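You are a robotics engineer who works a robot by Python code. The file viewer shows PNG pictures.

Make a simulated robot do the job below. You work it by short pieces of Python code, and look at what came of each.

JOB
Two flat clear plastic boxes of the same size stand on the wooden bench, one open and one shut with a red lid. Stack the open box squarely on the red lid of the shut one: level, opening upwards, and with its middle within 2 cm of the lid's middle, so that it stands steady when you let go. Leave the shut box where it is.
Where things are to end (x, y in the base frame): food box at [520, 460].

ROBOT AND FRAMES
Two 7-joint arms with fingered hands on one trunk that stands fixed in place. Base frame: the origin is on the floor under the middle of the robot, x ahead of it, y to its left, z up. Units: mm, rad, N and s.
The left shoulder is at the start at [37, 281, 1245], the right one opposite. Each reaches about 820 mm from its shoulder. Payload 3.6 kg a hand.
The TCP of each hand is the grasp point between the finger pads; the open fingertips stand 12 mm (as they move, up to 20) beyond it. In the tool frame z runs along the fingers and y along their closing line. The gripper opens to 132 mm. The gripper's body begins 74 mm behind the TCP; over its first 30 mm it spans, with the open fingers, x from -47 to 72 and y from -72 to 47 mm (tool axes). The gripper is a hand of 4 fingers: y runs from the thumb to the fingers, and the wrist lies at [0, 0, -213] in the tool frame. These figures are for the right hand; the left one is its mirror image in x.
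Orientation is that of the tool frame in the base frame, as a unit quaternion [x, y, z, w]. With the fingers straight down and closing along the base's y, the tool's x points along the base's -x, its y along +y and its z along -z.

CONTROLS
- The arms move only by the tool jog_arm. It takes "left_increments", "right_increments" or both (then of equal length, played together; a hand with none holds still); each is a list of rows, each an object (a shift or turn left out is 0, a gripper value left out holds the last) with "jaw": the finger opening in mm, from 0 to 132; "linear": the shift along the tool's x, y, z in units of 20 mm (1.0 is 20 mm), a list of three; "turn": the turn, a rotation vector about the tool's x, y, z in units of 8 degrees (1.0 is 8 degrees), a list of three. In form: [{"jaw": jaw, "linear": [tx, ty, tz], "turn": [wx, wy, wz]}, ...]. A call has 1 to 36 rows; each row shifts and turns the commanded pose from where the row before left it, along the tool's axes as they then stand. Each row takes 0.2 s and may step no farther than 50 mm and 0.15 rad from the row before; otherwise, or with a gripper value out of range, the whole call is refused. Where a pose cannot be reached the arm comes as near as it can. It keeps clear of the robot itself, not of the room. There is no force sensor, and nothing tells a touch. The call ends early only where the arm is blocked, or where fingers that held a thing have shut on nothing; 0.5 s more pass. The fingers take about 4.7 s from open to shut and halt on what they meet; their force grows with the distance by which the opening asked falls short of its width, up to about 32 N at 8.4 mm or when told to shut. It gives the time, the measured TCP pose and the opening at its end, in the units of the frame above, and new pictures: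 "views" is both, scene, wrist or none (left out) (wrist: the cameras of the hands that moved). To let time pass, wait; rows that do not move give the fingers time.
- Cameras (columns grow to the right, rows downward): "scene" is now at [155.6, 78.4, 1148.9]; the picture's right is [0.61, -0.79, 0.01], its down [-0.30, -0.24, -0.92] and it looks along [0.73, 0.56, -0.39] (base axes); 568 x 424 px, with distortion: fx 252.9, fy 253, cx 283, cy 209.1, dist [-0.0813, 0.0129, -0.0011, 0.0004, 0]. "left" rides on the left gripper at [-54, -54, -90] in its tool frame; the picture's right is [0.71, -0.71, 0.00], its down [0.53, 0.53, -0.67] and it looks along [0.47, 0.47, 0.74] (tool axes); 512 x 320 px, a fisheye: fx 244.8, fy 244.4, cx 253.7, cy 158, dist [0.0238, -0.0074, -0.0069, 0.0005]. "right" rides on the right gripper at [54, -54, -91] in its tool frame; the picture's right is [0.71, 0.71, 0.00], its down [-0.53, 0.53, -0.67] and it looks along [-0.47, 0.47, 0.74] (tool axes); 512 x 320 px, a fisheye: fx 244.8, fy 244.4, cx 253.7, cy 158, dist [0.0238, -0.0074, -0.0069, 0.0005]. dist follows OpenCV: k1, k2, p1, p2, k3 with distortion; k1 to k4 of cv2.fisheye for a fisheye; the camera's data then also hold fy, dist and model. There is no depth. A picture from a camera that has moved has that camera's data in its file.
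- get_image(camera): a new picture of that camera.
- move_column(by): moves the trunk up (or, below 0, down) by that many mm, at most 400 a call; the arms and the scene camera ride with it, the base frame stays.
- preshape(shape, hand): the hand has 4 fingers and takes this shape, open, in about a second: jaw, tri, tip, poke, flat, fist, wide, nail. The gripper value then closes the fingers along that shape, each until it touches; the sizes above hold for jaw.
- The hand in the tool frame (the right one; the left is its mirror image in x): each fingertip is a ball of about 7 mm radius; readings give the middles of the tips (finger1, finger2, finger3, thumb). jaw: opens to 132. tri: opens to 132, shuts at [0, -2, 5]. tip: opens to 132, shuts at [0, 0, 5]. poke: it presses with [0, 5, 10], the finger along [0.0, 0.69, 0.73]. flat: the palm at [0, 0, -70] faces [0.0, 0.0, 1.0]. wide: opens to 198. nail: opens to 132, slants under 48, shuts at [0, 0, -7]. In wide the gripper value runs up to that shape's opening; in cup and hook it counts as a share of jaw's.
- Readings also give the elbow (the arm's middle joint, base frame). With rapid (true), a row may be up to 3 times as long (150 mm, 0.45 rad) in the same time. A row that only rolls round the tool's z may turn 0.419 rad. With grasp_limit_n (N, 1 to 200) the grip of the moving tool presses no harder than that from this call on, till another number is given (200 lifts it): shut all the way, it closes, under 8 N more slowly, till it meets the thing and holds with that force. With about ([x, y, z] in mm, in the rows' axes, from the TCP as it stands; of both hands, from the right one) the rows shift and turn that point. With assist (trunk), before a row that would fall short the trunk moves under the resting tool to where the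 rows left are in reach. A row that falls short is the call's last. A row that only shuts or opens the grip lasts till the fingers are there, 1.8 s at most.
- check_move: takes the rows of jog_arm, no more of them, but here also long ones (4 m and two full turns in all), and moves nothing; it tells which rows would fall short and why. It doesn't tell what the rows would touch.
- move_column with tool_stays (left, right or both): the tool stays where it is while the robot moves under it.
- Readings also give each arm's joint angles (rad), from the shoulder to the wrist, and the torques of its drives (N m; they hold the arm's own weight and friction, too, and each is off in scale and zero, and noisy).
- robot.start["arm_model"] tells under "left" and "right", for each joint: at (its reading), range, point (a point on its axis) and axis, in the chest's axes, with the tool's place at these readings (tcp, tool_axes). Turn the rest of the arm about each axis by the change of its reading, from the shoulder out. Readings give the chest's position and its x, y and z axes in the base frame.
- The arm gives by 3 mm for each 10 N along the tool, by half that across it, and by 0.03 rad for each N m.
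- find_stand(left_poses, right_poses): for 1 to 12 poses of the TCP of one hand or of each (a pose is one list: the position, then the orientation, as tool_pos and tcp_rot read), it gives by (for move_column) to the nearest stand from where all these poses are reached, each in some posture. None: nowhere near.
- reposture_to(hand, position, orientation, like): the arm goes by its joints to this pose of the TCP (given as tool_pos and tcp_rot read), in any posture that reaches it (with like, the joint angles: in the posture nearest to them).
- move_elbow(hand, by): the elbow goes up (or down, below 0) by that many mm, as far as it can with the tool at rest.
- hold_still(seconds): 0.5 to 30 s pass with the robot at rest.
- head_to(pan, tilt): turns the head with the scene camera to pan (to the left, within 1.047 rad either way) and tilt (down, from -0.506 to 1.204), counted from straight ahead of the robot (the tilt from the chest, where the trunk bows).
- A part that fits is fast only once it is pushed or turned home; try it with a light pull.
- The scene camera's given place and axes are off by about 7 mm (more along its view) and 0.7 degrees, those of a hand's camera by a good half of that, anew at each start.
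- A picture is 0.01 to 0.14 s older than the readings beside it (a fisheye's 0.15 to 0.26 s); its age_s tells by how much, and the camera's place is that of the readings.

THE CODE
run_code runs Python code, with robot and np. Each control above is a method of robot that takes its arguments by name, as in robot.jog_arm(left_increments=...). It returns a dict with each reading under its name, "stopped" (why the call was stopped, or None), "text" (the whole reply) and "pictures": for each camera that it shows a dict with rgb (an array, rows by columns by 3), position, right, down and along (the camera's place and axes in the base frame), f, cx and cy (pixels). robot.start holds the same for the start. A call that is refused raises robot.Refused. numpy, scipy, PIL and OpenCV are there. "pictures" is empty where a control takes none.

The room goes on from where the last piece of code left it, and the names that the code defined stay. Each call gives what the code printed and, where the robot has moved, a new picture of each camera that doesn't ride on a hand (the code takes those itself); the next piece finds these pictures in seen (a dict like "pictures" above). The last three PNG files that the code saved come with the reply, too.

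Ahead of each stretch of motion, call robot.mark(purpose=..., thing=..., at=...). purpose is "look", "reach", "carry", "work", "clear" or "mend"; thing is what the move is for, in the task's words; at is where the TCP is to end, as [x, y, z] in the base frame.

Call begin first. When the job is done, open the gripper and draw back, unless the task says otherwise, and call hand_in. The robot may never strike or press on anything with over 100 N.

Request:
begin()

```text
The code runs in /workdir/runs/start0.
time_s: 0.0
left_tool_pos: [330.0, 355.8, 1135.4]
left_tcp_rot: [0.001, 1.0, 0.003, 0.003]
left_width: 131.8
left_shape: jaw
left_fingertips: [[-72.8, 0.1, 4.8], [-0.4, 72.8, 5.0], [72.4, 0.1, 4.4], [0.2, -73.1, 4.7]]
left_joint angles: [0.913, 1.384, -0.436, 2.243, -1.332, 1.918, -0.489]
left_joint torques: [8.74, 5.44, 5.93, -0.19, 0.16, -0.08, 0.01]
left_elbow: [179.9, 558.6, 1252.6]
right_tool_pos: [352.3, 44.7, 1209.6]
right_tcp_rot: [0.001, 1.0, -0.002, 0.001]
right_width: 131.7
right_shape: jaw
right_fingertips: [[72.1, -0.1, 4.9], [0.5, 71.9, 5.0], [-71.5, -0.4, 5.8], [0.9, -73.1, 4.9]]
right_joint angles: [1.705, 0.316, -0.876, 1.597, 1.714, -1.948, 0.105]
right_joint torques: [13.14, 4.09, 5.36, -0.69, 0.05, -0.06, -0.02]
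right_elbow: [348.6, -243.6, 1308.3]
trunk travel left (down, up): [-514.0, 161.0]
chest position: [2.8, 19.4, 1240.0]
chest axes: [[1.0, -0.0006, -0.0088], [0.0005, 0.9999, -0.0148], [0.0088, 0.0148, 0.9999]]
head pan, tilt: [0.66, 0.387]
at 0 s; pictures: scene
```

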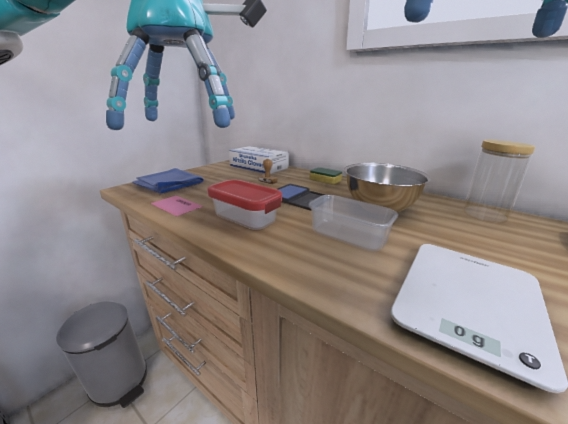

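```python
import cv2, json
from PIL import Image
print(robot.start.keys())
print(robot.start['arm_model'])
P={}
for c in ['scene','left','right']:
    r=robot.get_image(camera=c)
    p=r['pictures'][c]; P[c]=p
    print(c,{k:v for k,v in p.items() if k!='rgb'})
    im=Image.fromarray(p['rgb']); im=im.resize((im.width*3,im.height*3),Image.LANCZOS); im.save(c+'.png')
```

```text
dict_keys(['stopped', 'text', 'time_s', 'left_tool_pos', 'left_tcp_rot', 'left_width', 'left_shape', 'left_fingertips', 'left_joint angles', 'left_joint torques', 'left_elbow', 'right_tool_pos', 'right_tcp_rot', 'right_width', 'right_shape', 'right_fingertips', 'right_joint angles', 'right_joint torques', 'right_elbow', 'trunk travel left (down, up)', 'chest position', 'chest axes', 'head pan, tilt', 'pictures', 'arm_model'])
{'left': {'at': [0.91228, 1.3844, -0.43581, 2.24345, -1.33221, 1.91724, -0.48887], 'range': [[-1.15192, 2.96706], [-0.40143, 2.56563], [-2.56563, 2.56563], [0.03491, 2.51327], [-2.86234, 2.86234], [-2.00713, 2.00713], [-3.00197, 3.00197]], 'point': [[19.0, 196.3, 2.0], [34.9, 261.9, 10.5], [69.5, 348.8, 10.6], [175.0, 541.9, 22.9], [238.9, 479.2, 59.3], [323.9, 313.9, 121.0], [324.7, 315.9, 66.0]], 'axis': [[0.0004, -0.9509, -0.3096], [0.6114, -0.2448, 0.7525], [-0.3696, -0.9292, -0.002], [0.3763, -0.1478, -0.9147], [-0.4342, 0.8439, -0.315], [0.8842, 0.4662, 0.03], [-0.0144, -0.0369, 0.9992]], 'slides': [False, False, False, False, False, False, False], 'tcp': [327.0, 321.7, -91.8], 'tool_axes': [[-0.9999, 0.0037, -0.0143], [0.0031, 0.9993, 0.037], [0.0144, 0.0369, -0.9992]]}, 'right': {'at': [1.70571, 0.3159, -0.87546, 1.59663, 1.71322, -1.94814, 0.10437], 'range': [[-1.15192, 2.96706], [-0.40143, 2.56563], [-2.56563, 2.56563], [0.03491, 2.51327], [-2.86234, 2.86234], [-2.00713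, 2.00713], [-3.00197, 3.00197]], 'point': [[19.0, -232.9, -4.3], [38.9, -294.5, 16.6], [131.7, -292.3, 29.1], [345.9, -260.7, 70.0], [365.5, -175.0, 110.2], [345.9, 4.1, 186.8], [346.5, 5.6, 131.8]], 'axis': [[-0.0001, -0.9596, 0.2814], [0.1352, -0.2788, -0.9508], [0.9907, 0.0226, 0.1343], [-0.1141, -0.401, 0.909], [-0.1, 0.9149, 0.3911], [0.9946, 0.1027, 0.014], [0.0114, 0.0258, -0.9996]], 'slides': [False, False, False, False, False, False, False], 'tcp': [348.3, 9.6, -26.0], 'tool_axes': [[-0.9999, 0.0015, -0.0114], [0.0012, 0.9997, 0.0258], [0.0114, 0.0258, -0.9996]]}}
scene {'position': array([ 155.6,   78.4, 1148.9]), 'right': array([ 0.6119, -0.7909,  0.0112]), 'down': array([-0.2994, -0.2447, -0.9222]), 'along': array([ 0.7321,  0.5609, -0.3864]), 'f': 252.9, 'cx': 283.0, 'cy': 209.1, 'fy': 253.0, 'dist': array([-0.0813,  0.0129, -0.0011,  0.0004,  0.    ]), 'model': 'radial', 'age_s': 0.036}
left {'position': array([ 383. ,  301.2, 1226. ]), 'right': array([-0.7093, -0.7049, -0.0091]), 'down': array([-0.5276,  0.5222,  0.6701]), 'along': array([-0.4676,  0.4801, -0.7423]), 'f': 244.8, 'cx': 253.7, 'cy': 158.0, 'fy': 244.4, 'dist': array([ 0.0238, -0.0074, -0.0069,  0.0005]), 'model': 'fisheye', 'age_s': 0.16}
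right {'position': array([ 297.6,   -8.8, 1300.5]), 'right': array([-0.7067,  0.7075, -0.0037]), 'down': array([0.5255, 0.5284, 0.6669]), 'along': array([ 0.4737,  0.4693, -0.7452]), 'f': 244.8, 'cx': 253.7, 'cy': 158.0, 'fy': 244.4, 'dist': array([ 0.0238, -0.0074, -0.0069,  0.0005]), 'model': 'fisheye', 'age_s': 0.214}
at 0 s; pictures: scene.png, left.png, right.png
```

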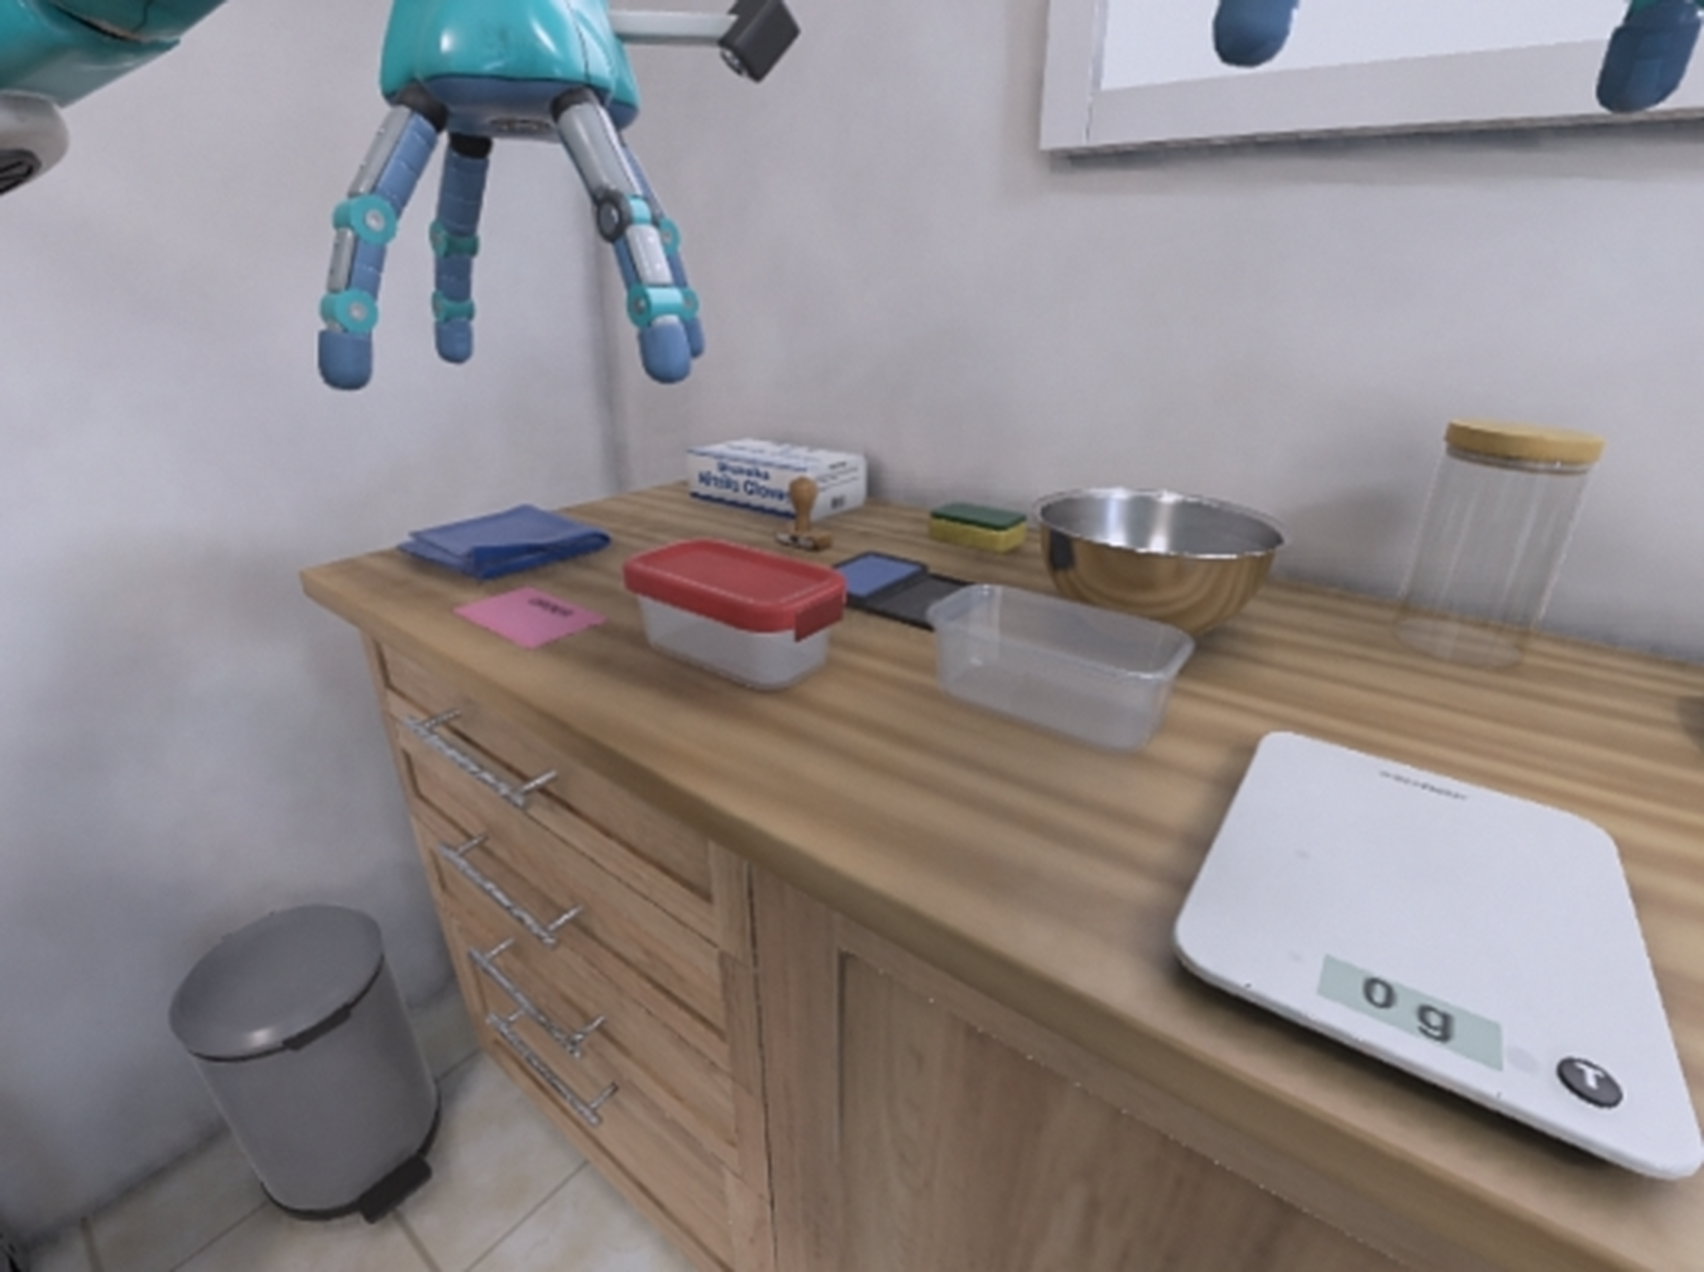

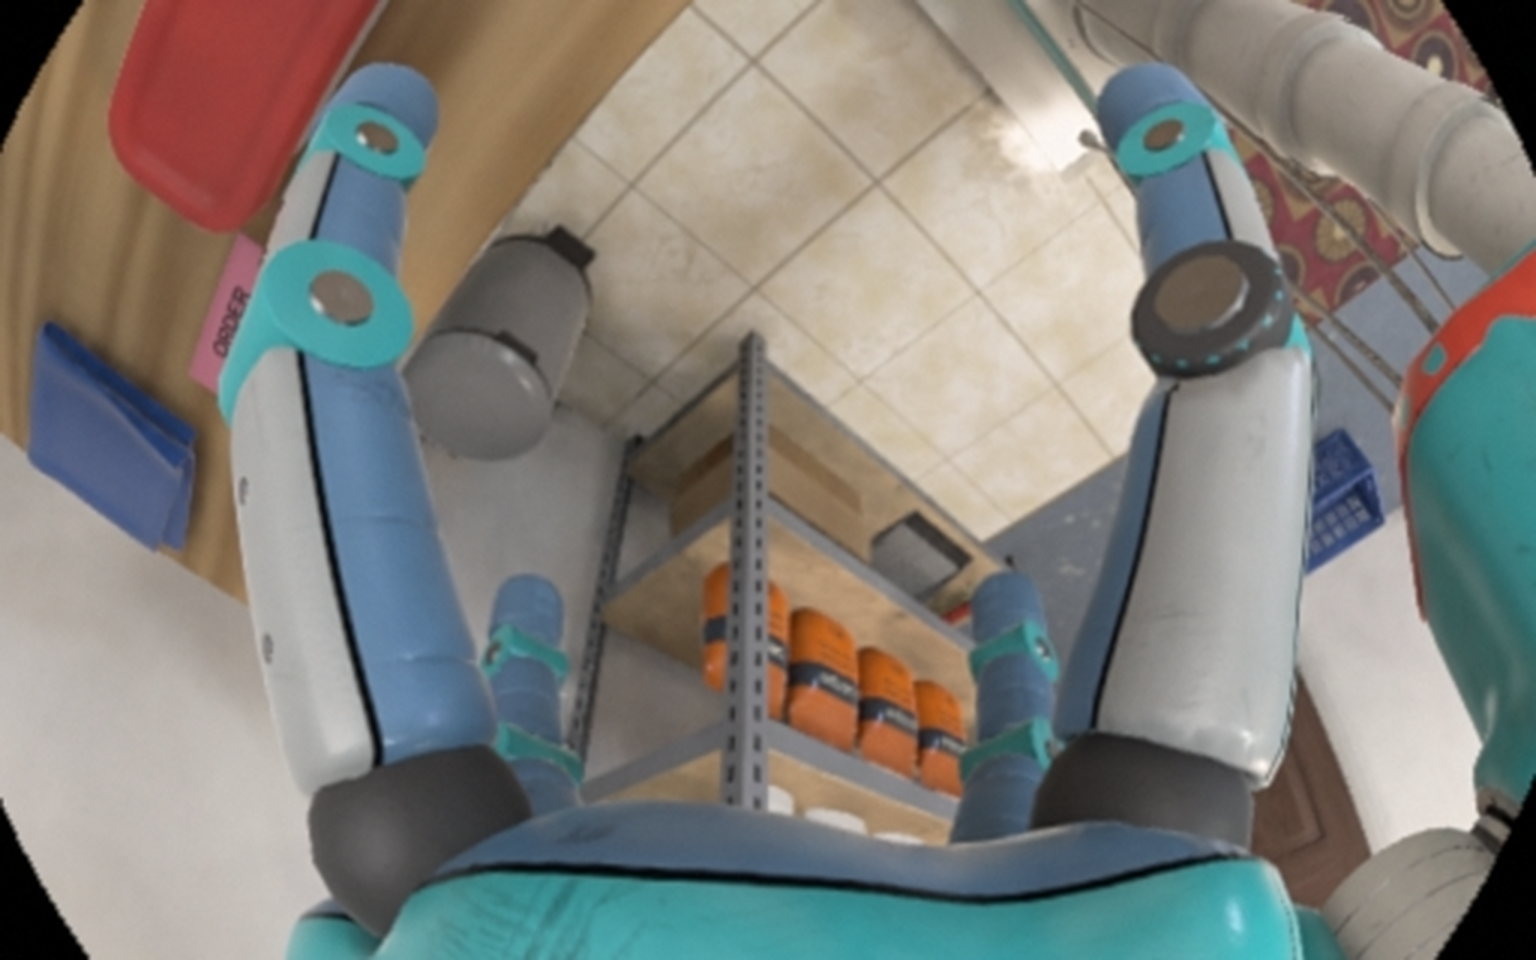

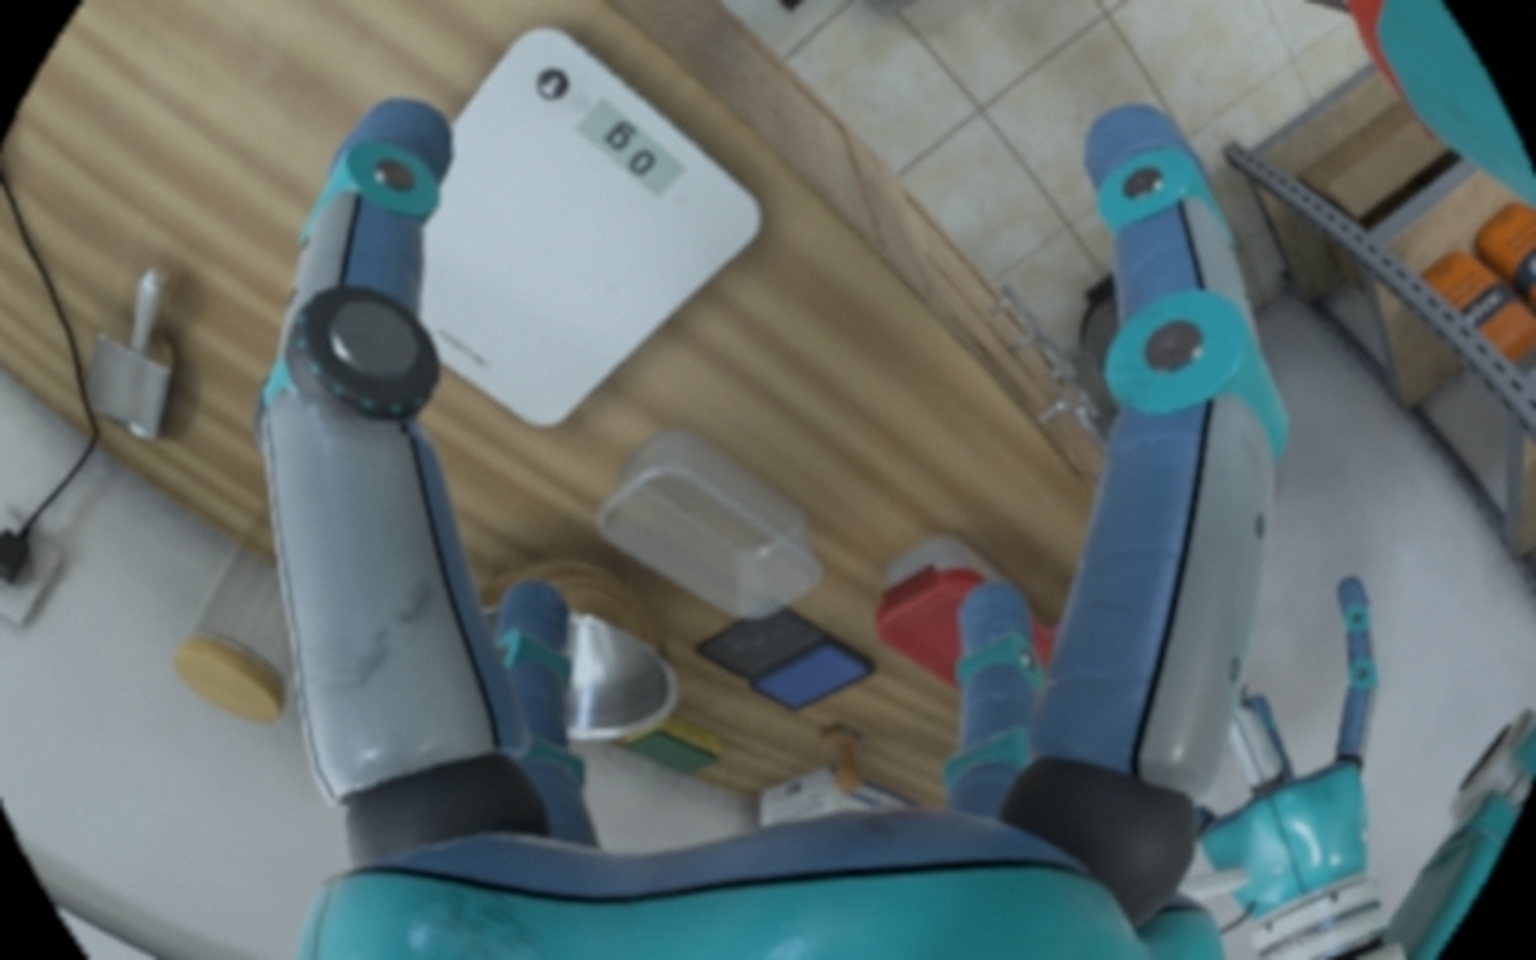

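```python
from scipy.spatial.transform import Rotation as Rot
def KD(p): return np.array([[p['f'],0,p['cx']],[0,p.get('fy',p['f']),p['cy']],[0,0,1.]]), np.array(p['dist'],float)
def Rm(p): return np.stack([p['right'],p['down'],p['along']],1).astype(float)
def ray(p,u,v):
    K,D=KD(p); pt=np.array([[[u,v]]],float)
    if p['model']=='fisheye': n=cv2.fisheye.undistortPoints(pt,K,D)[0,0]
    else: n=cv2.undistortPointsIter(pt,K,D,None,None,(3,100,1e-9))[0,0]
    d=Rm(p)@np.array([n[0],n[1],1]); return d/np.linalg.norm(d)
def proj(p,X):
    K,D=KD(p); X=np.atleast_2d(X).astype(float); C=(X-p['position'])@Rm(p)
    if p['model']=='fisheye':
        r=np.hypot(C[:,0],C[:,1]); th=np.arctan2(r,C[:,2]); td=th*(1+D[0]*th**2+D[1]*th**4+D[2]*th**6+D[3]*th**8)
        return np.stack([K[0,0]*td*C[:,0]/r+K[0,2],K[1,1]*td*C[:,1]/r+K[1,2]],1)
    return cv2.projectPoints(C.reshape(-1,1,3),np.zeros(3),np.zeros(3),K,D)[0][:,0]
def onz(p,u,v,z):
    d=ray(p,u,v); return p['position']+d*(z-p['position'][2])/d[2]
def tri(obs):
    A=np.zeros((3,3));b=np.zeros(3)
    for p,u,v in obs:
        d=ray(p,u,v);M=np.eye(3)-np.outer(d,d);A+=M;b+=M@p['position']
    X=np.linalg.solve(A,b)
    return X,[np.linalg.norm(np.cross(X-p['position'],ray(p,u,v))) for p,u,v in obs]
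def avg(c,n=6):
    ps=[robot.get_image(camera=c)['pictures'][c] for i in range(n)]
    p=dict(ps[-1]); p['rgb']=np.mean([q['rgb'].astype(float) for q in ps],0).round().astype(np.uint8); return p
def crop(p,box,s,name,lines=(),gain=1):
    from PIL import ImageDraw
    x0,y0,x1,y1=box
    a=p['rgb'][y0:y1,x0:x1].astype(float)
    if gain!=1: a=np.clip((a-a.mean())*gain+128,0,255)
    im=Image.fromarray(a.astype(np.uint8)).resize(((x1-x0)*s,(y1-y0)*s),Image.BICUBIC)
    d=ImageDraw.Draw(im)
    for x in range((x0//10+1)*10,x1,10): d.line([((x-x0+.5)*s,0),((x-x0+.5)*s,8)],fill='yellow'); d.text(((x-x0+.5)*s,8),str(x),fill='yellow')
    for y in range((y0//10+1)*10,y1,10): d.line([(0,(y-y0+.5)*s),(8,(y-y0+.5)*s)],fill='yellow'); d.text((10,(y-y0+.5)*s),str(y),fill='yellow')
    for X,col in lines:
        uv=proj(p,X); uv=(uv-[x0,y0]+.5)*s
        d.line([tuple(q) for q in uv],fill=col)
    im.save(name)
np.set_printoptions(precision=2,suppress=True)
for c in P: P[c]=avg(c)
crop(P['scene'],(195,160,415,265),7,'a.png')
crop(P['right'],(180,130,360,245),8,'b.png')
crop(P['left'],(20,0,150,140),8,'c.png')
S,R_,L_=P['scene'],P['right'],P['left']
f=lambda x:(x+.5)/3-.5
print(tri([(S,f(1589),f(1081)),(R_,f(552),f(84))]))
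print(tri([(S,f(1378),f(992)),(R_,f(642),f(162))]))
print(tri([(S,f(1422),f(786)),(R_,f(463),f(348))]))
print(tri([(S,f(878),f(575)),(R_,f(810),f(674))]))
print(tri([(S,f(550),f(607)),(L_,f(230),f(325))]))
```

```text
(array([426.63, -30.22, 923.01]), [np.float64(5.063337592953774), np.float64(5.063337592953828)])
(array([428.38,  33.97, 922.23]), [np.float64(5.524980515684435), np.float64(5.524980515684463)])
(array([597.28,  25.92, 924.06]), [np.float64(6.874088118089169), np.float64(6.8740881180891344)])
(array([681.15, 443.43, 927.79]), [np.float64(7.220463389762109), np.float64(7.220463389762318)])
(array([482.52, 649.94, 909.26]), [np.float64(6.563531287296321), np.float64(6.563531287296498)])
at 0 s; pictures: a.png, b.png, c.png
```

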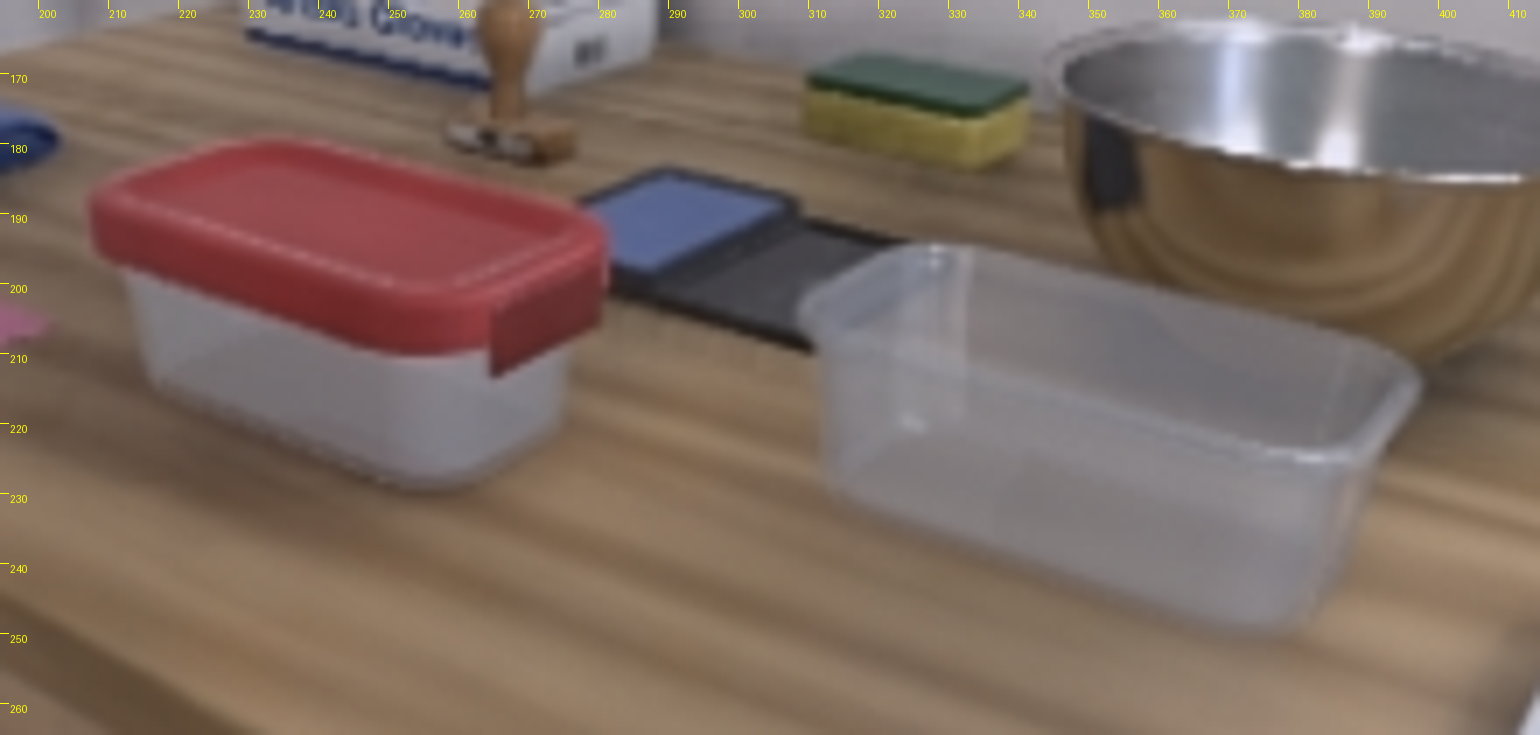

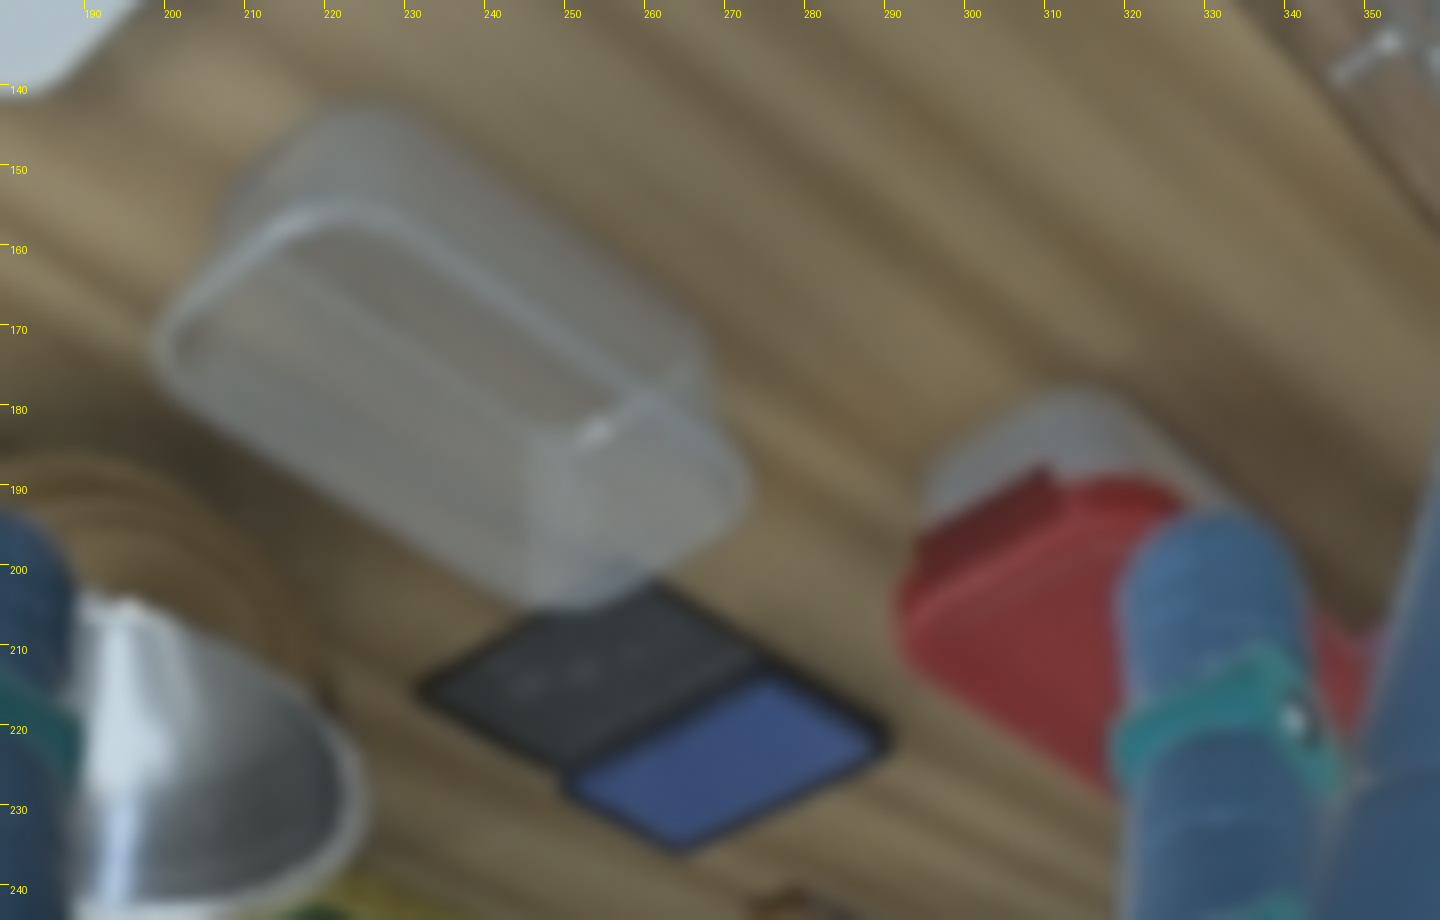

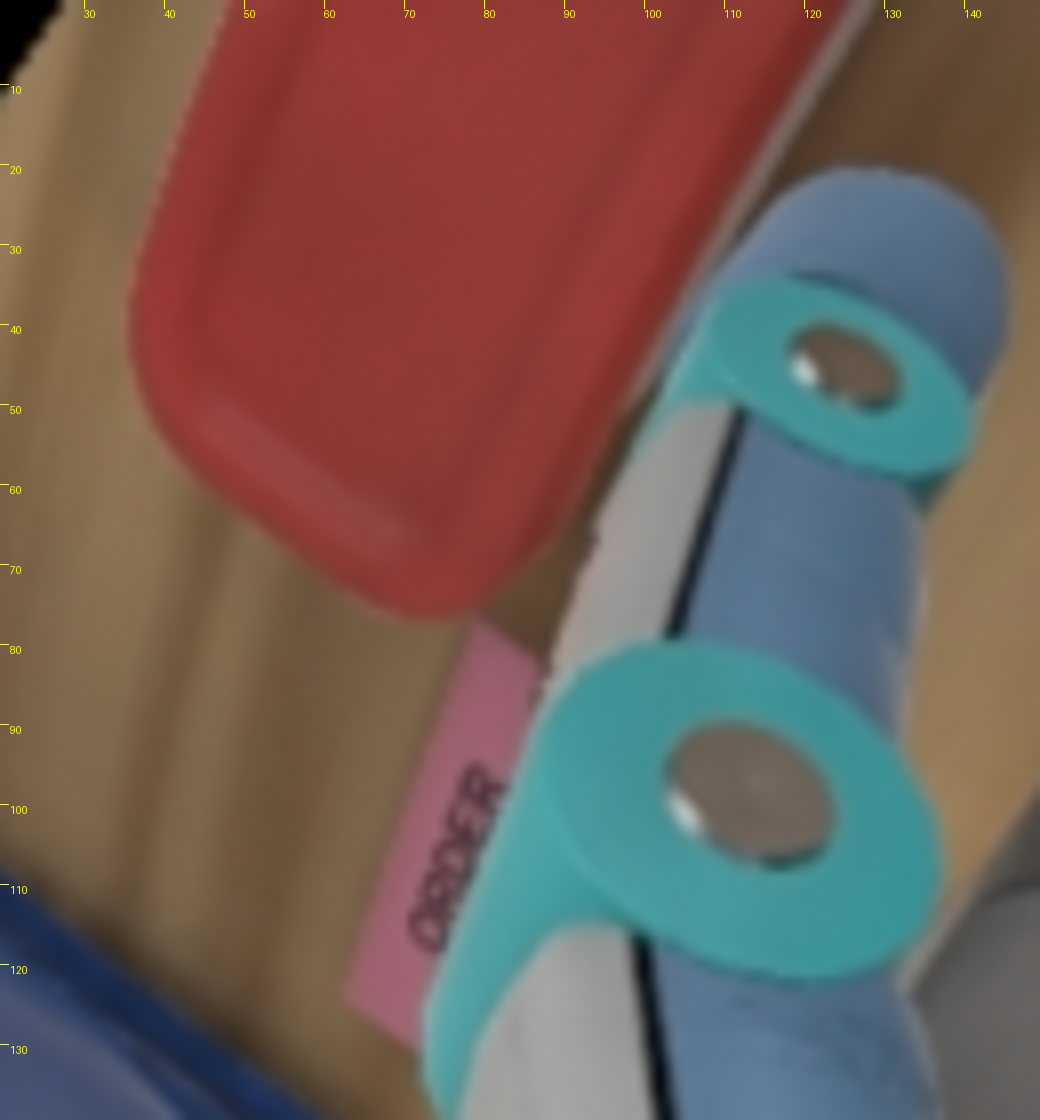

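```python
st=robot.start
def tips(r,h):
    R=Rot.from_quat(r[h+'_tcp_rot']); return np.array(r[h+'_tool_pos'])+R.apply(np.array(r[h+'_fingertips']))
def circ(p,X,r=7):
    d=X-p['position'];d/=np.linalg.norm(d);a=np.cross(d,[0.1,0.2,1]);a/=np.linalg.norm(a);b=np.cross(d,a)
    t=np.linspace(0,2*np.pi,30)[:,None];return X+r*(np.cos(t)*a+np.sin(t)*b)
TL,TR=tips(st,'left'),tips(st,'right')
print(TL,proj(S,TL),TR,proj(S,TR),proj(R_,TL),sep='\n')
crop(S,(95,85,245,140),10,'a.png',[(circ(S,t),'red') for t in TL])
crop(S,(390,0,568,55),8,'b.png',[(circ(S,t),'red') for t in TR[[1,2]]])
crop(R_,(0,0,512,320),3,'c.png',[(circ(R_,t),'red') for t in list(TR)+list(TL)])
```

```text
[[ 402.83  355.78 1131.04]
 [ 330.57  428.63 1130.84]
 [ 257.63  356.07 1130.57]
 [ 329.68  282.73 1130.26]]
[[233.38 117.87]
 [157.13 119.09]
 [122.36 125.61]
 [227.62 123.93]]
[[ 280.21   44.72 1204.56]
 [ 351.95  116.58 1204.31]
 [ 423.81   44.13 1203.94]
 [ 351.26  -28.42 1204.99]]
[[ 816.5  -206.76]
 [ 431.19   13.79]
 [ 559.6    31.69]
 [2051.69 -521.02]]
[[369.38 242.59]
 [419.12 235.92]
 [450.02 197.92]
 [396.21 202.31]]
at 0 s; pictures: a.png, b.png, c.png
```

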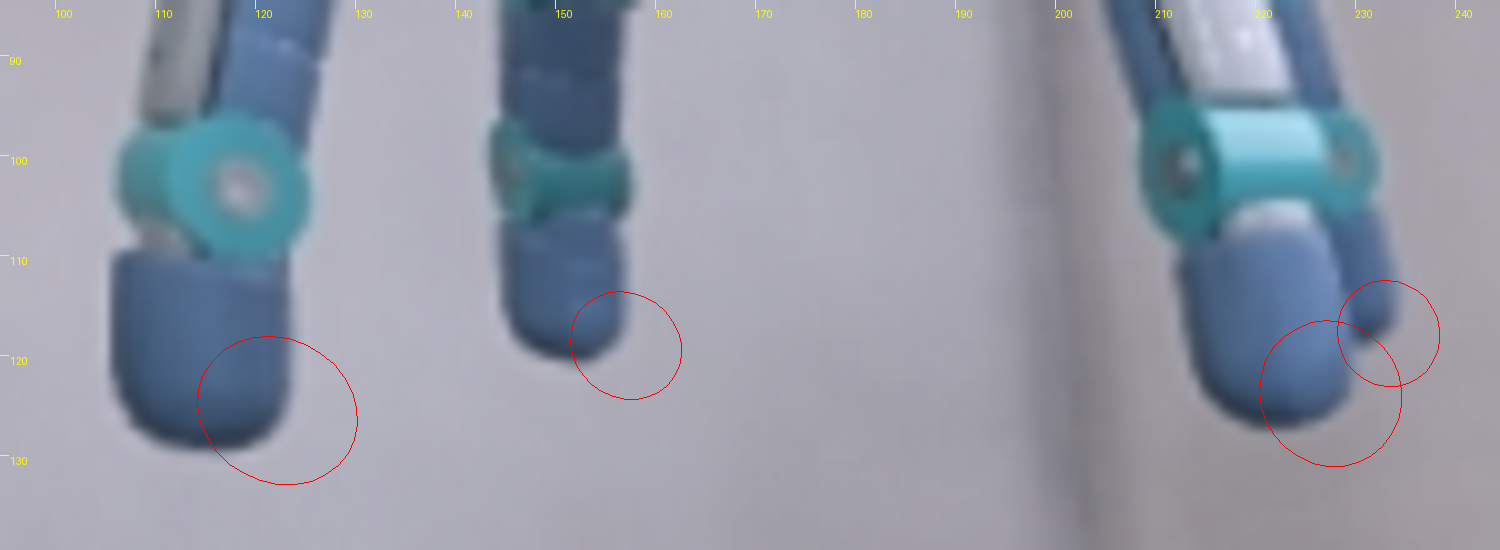

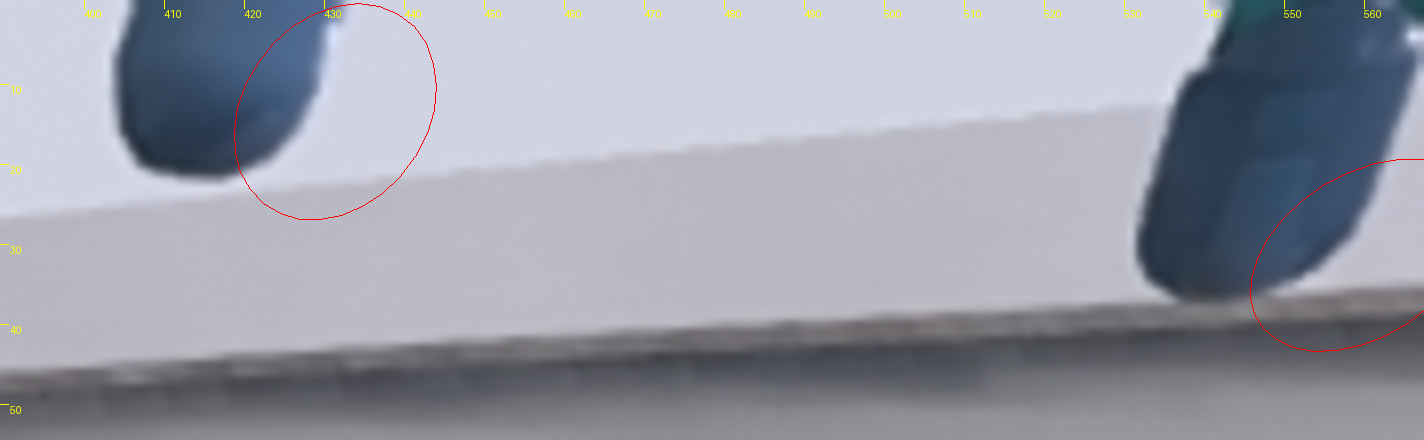

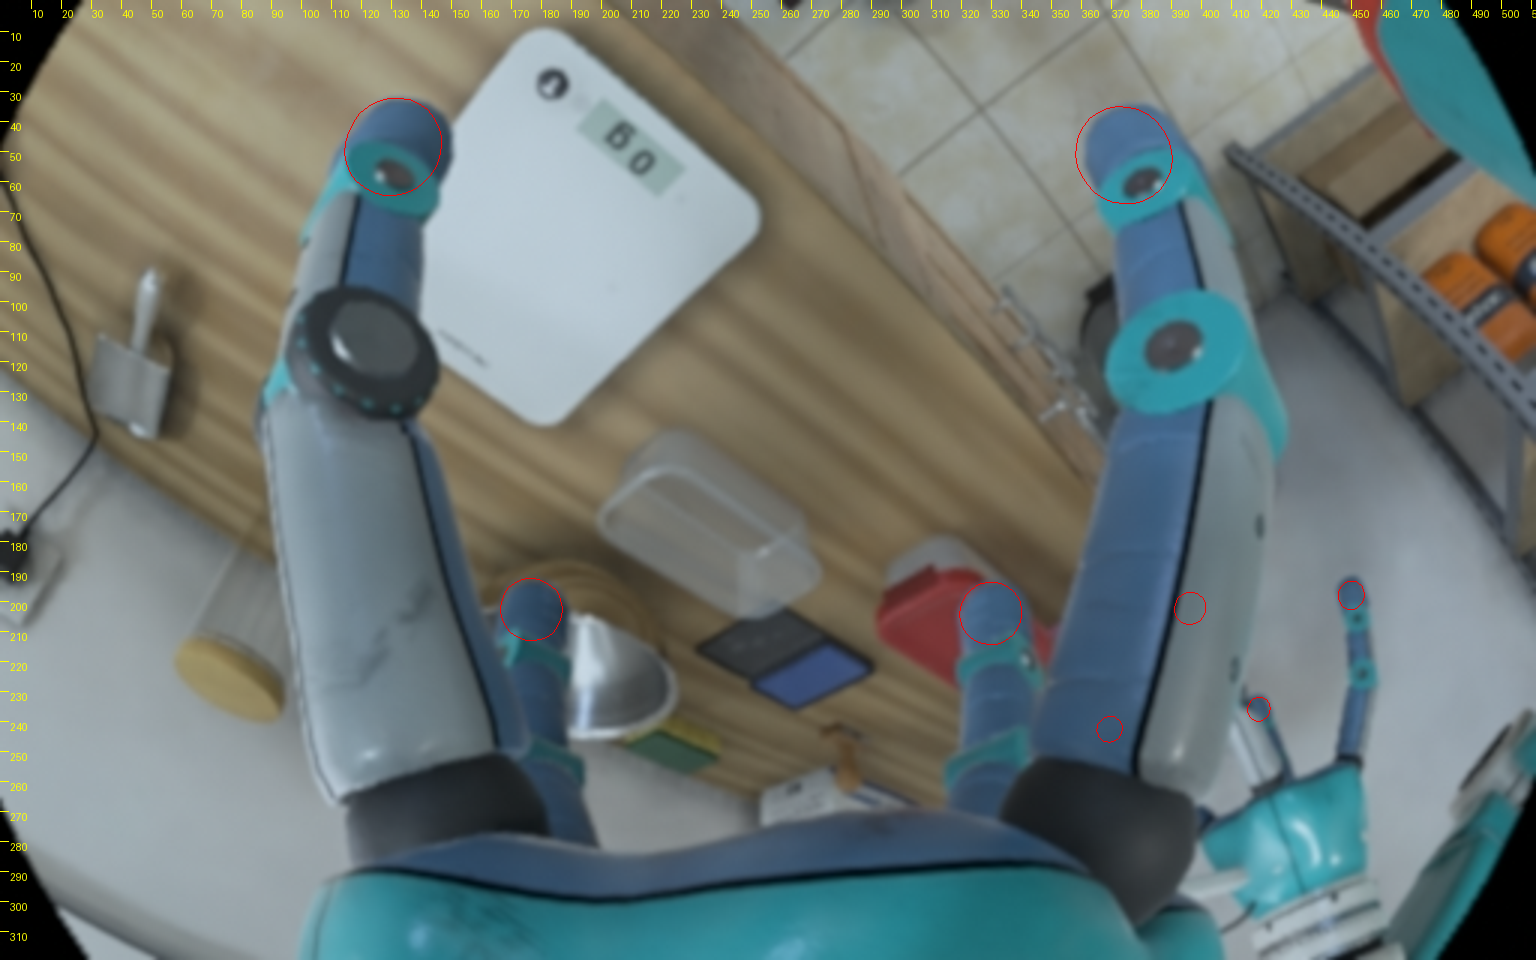

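```python
crop(S,(380,235,568,400),7,'a.png')
crop(R_,(135,0,265,150),7,'b.png')
crop(S,(90,155,215,290),8,'c.png')
```

```text
at 0 s; pictures: a.png, b.png, c.png
```

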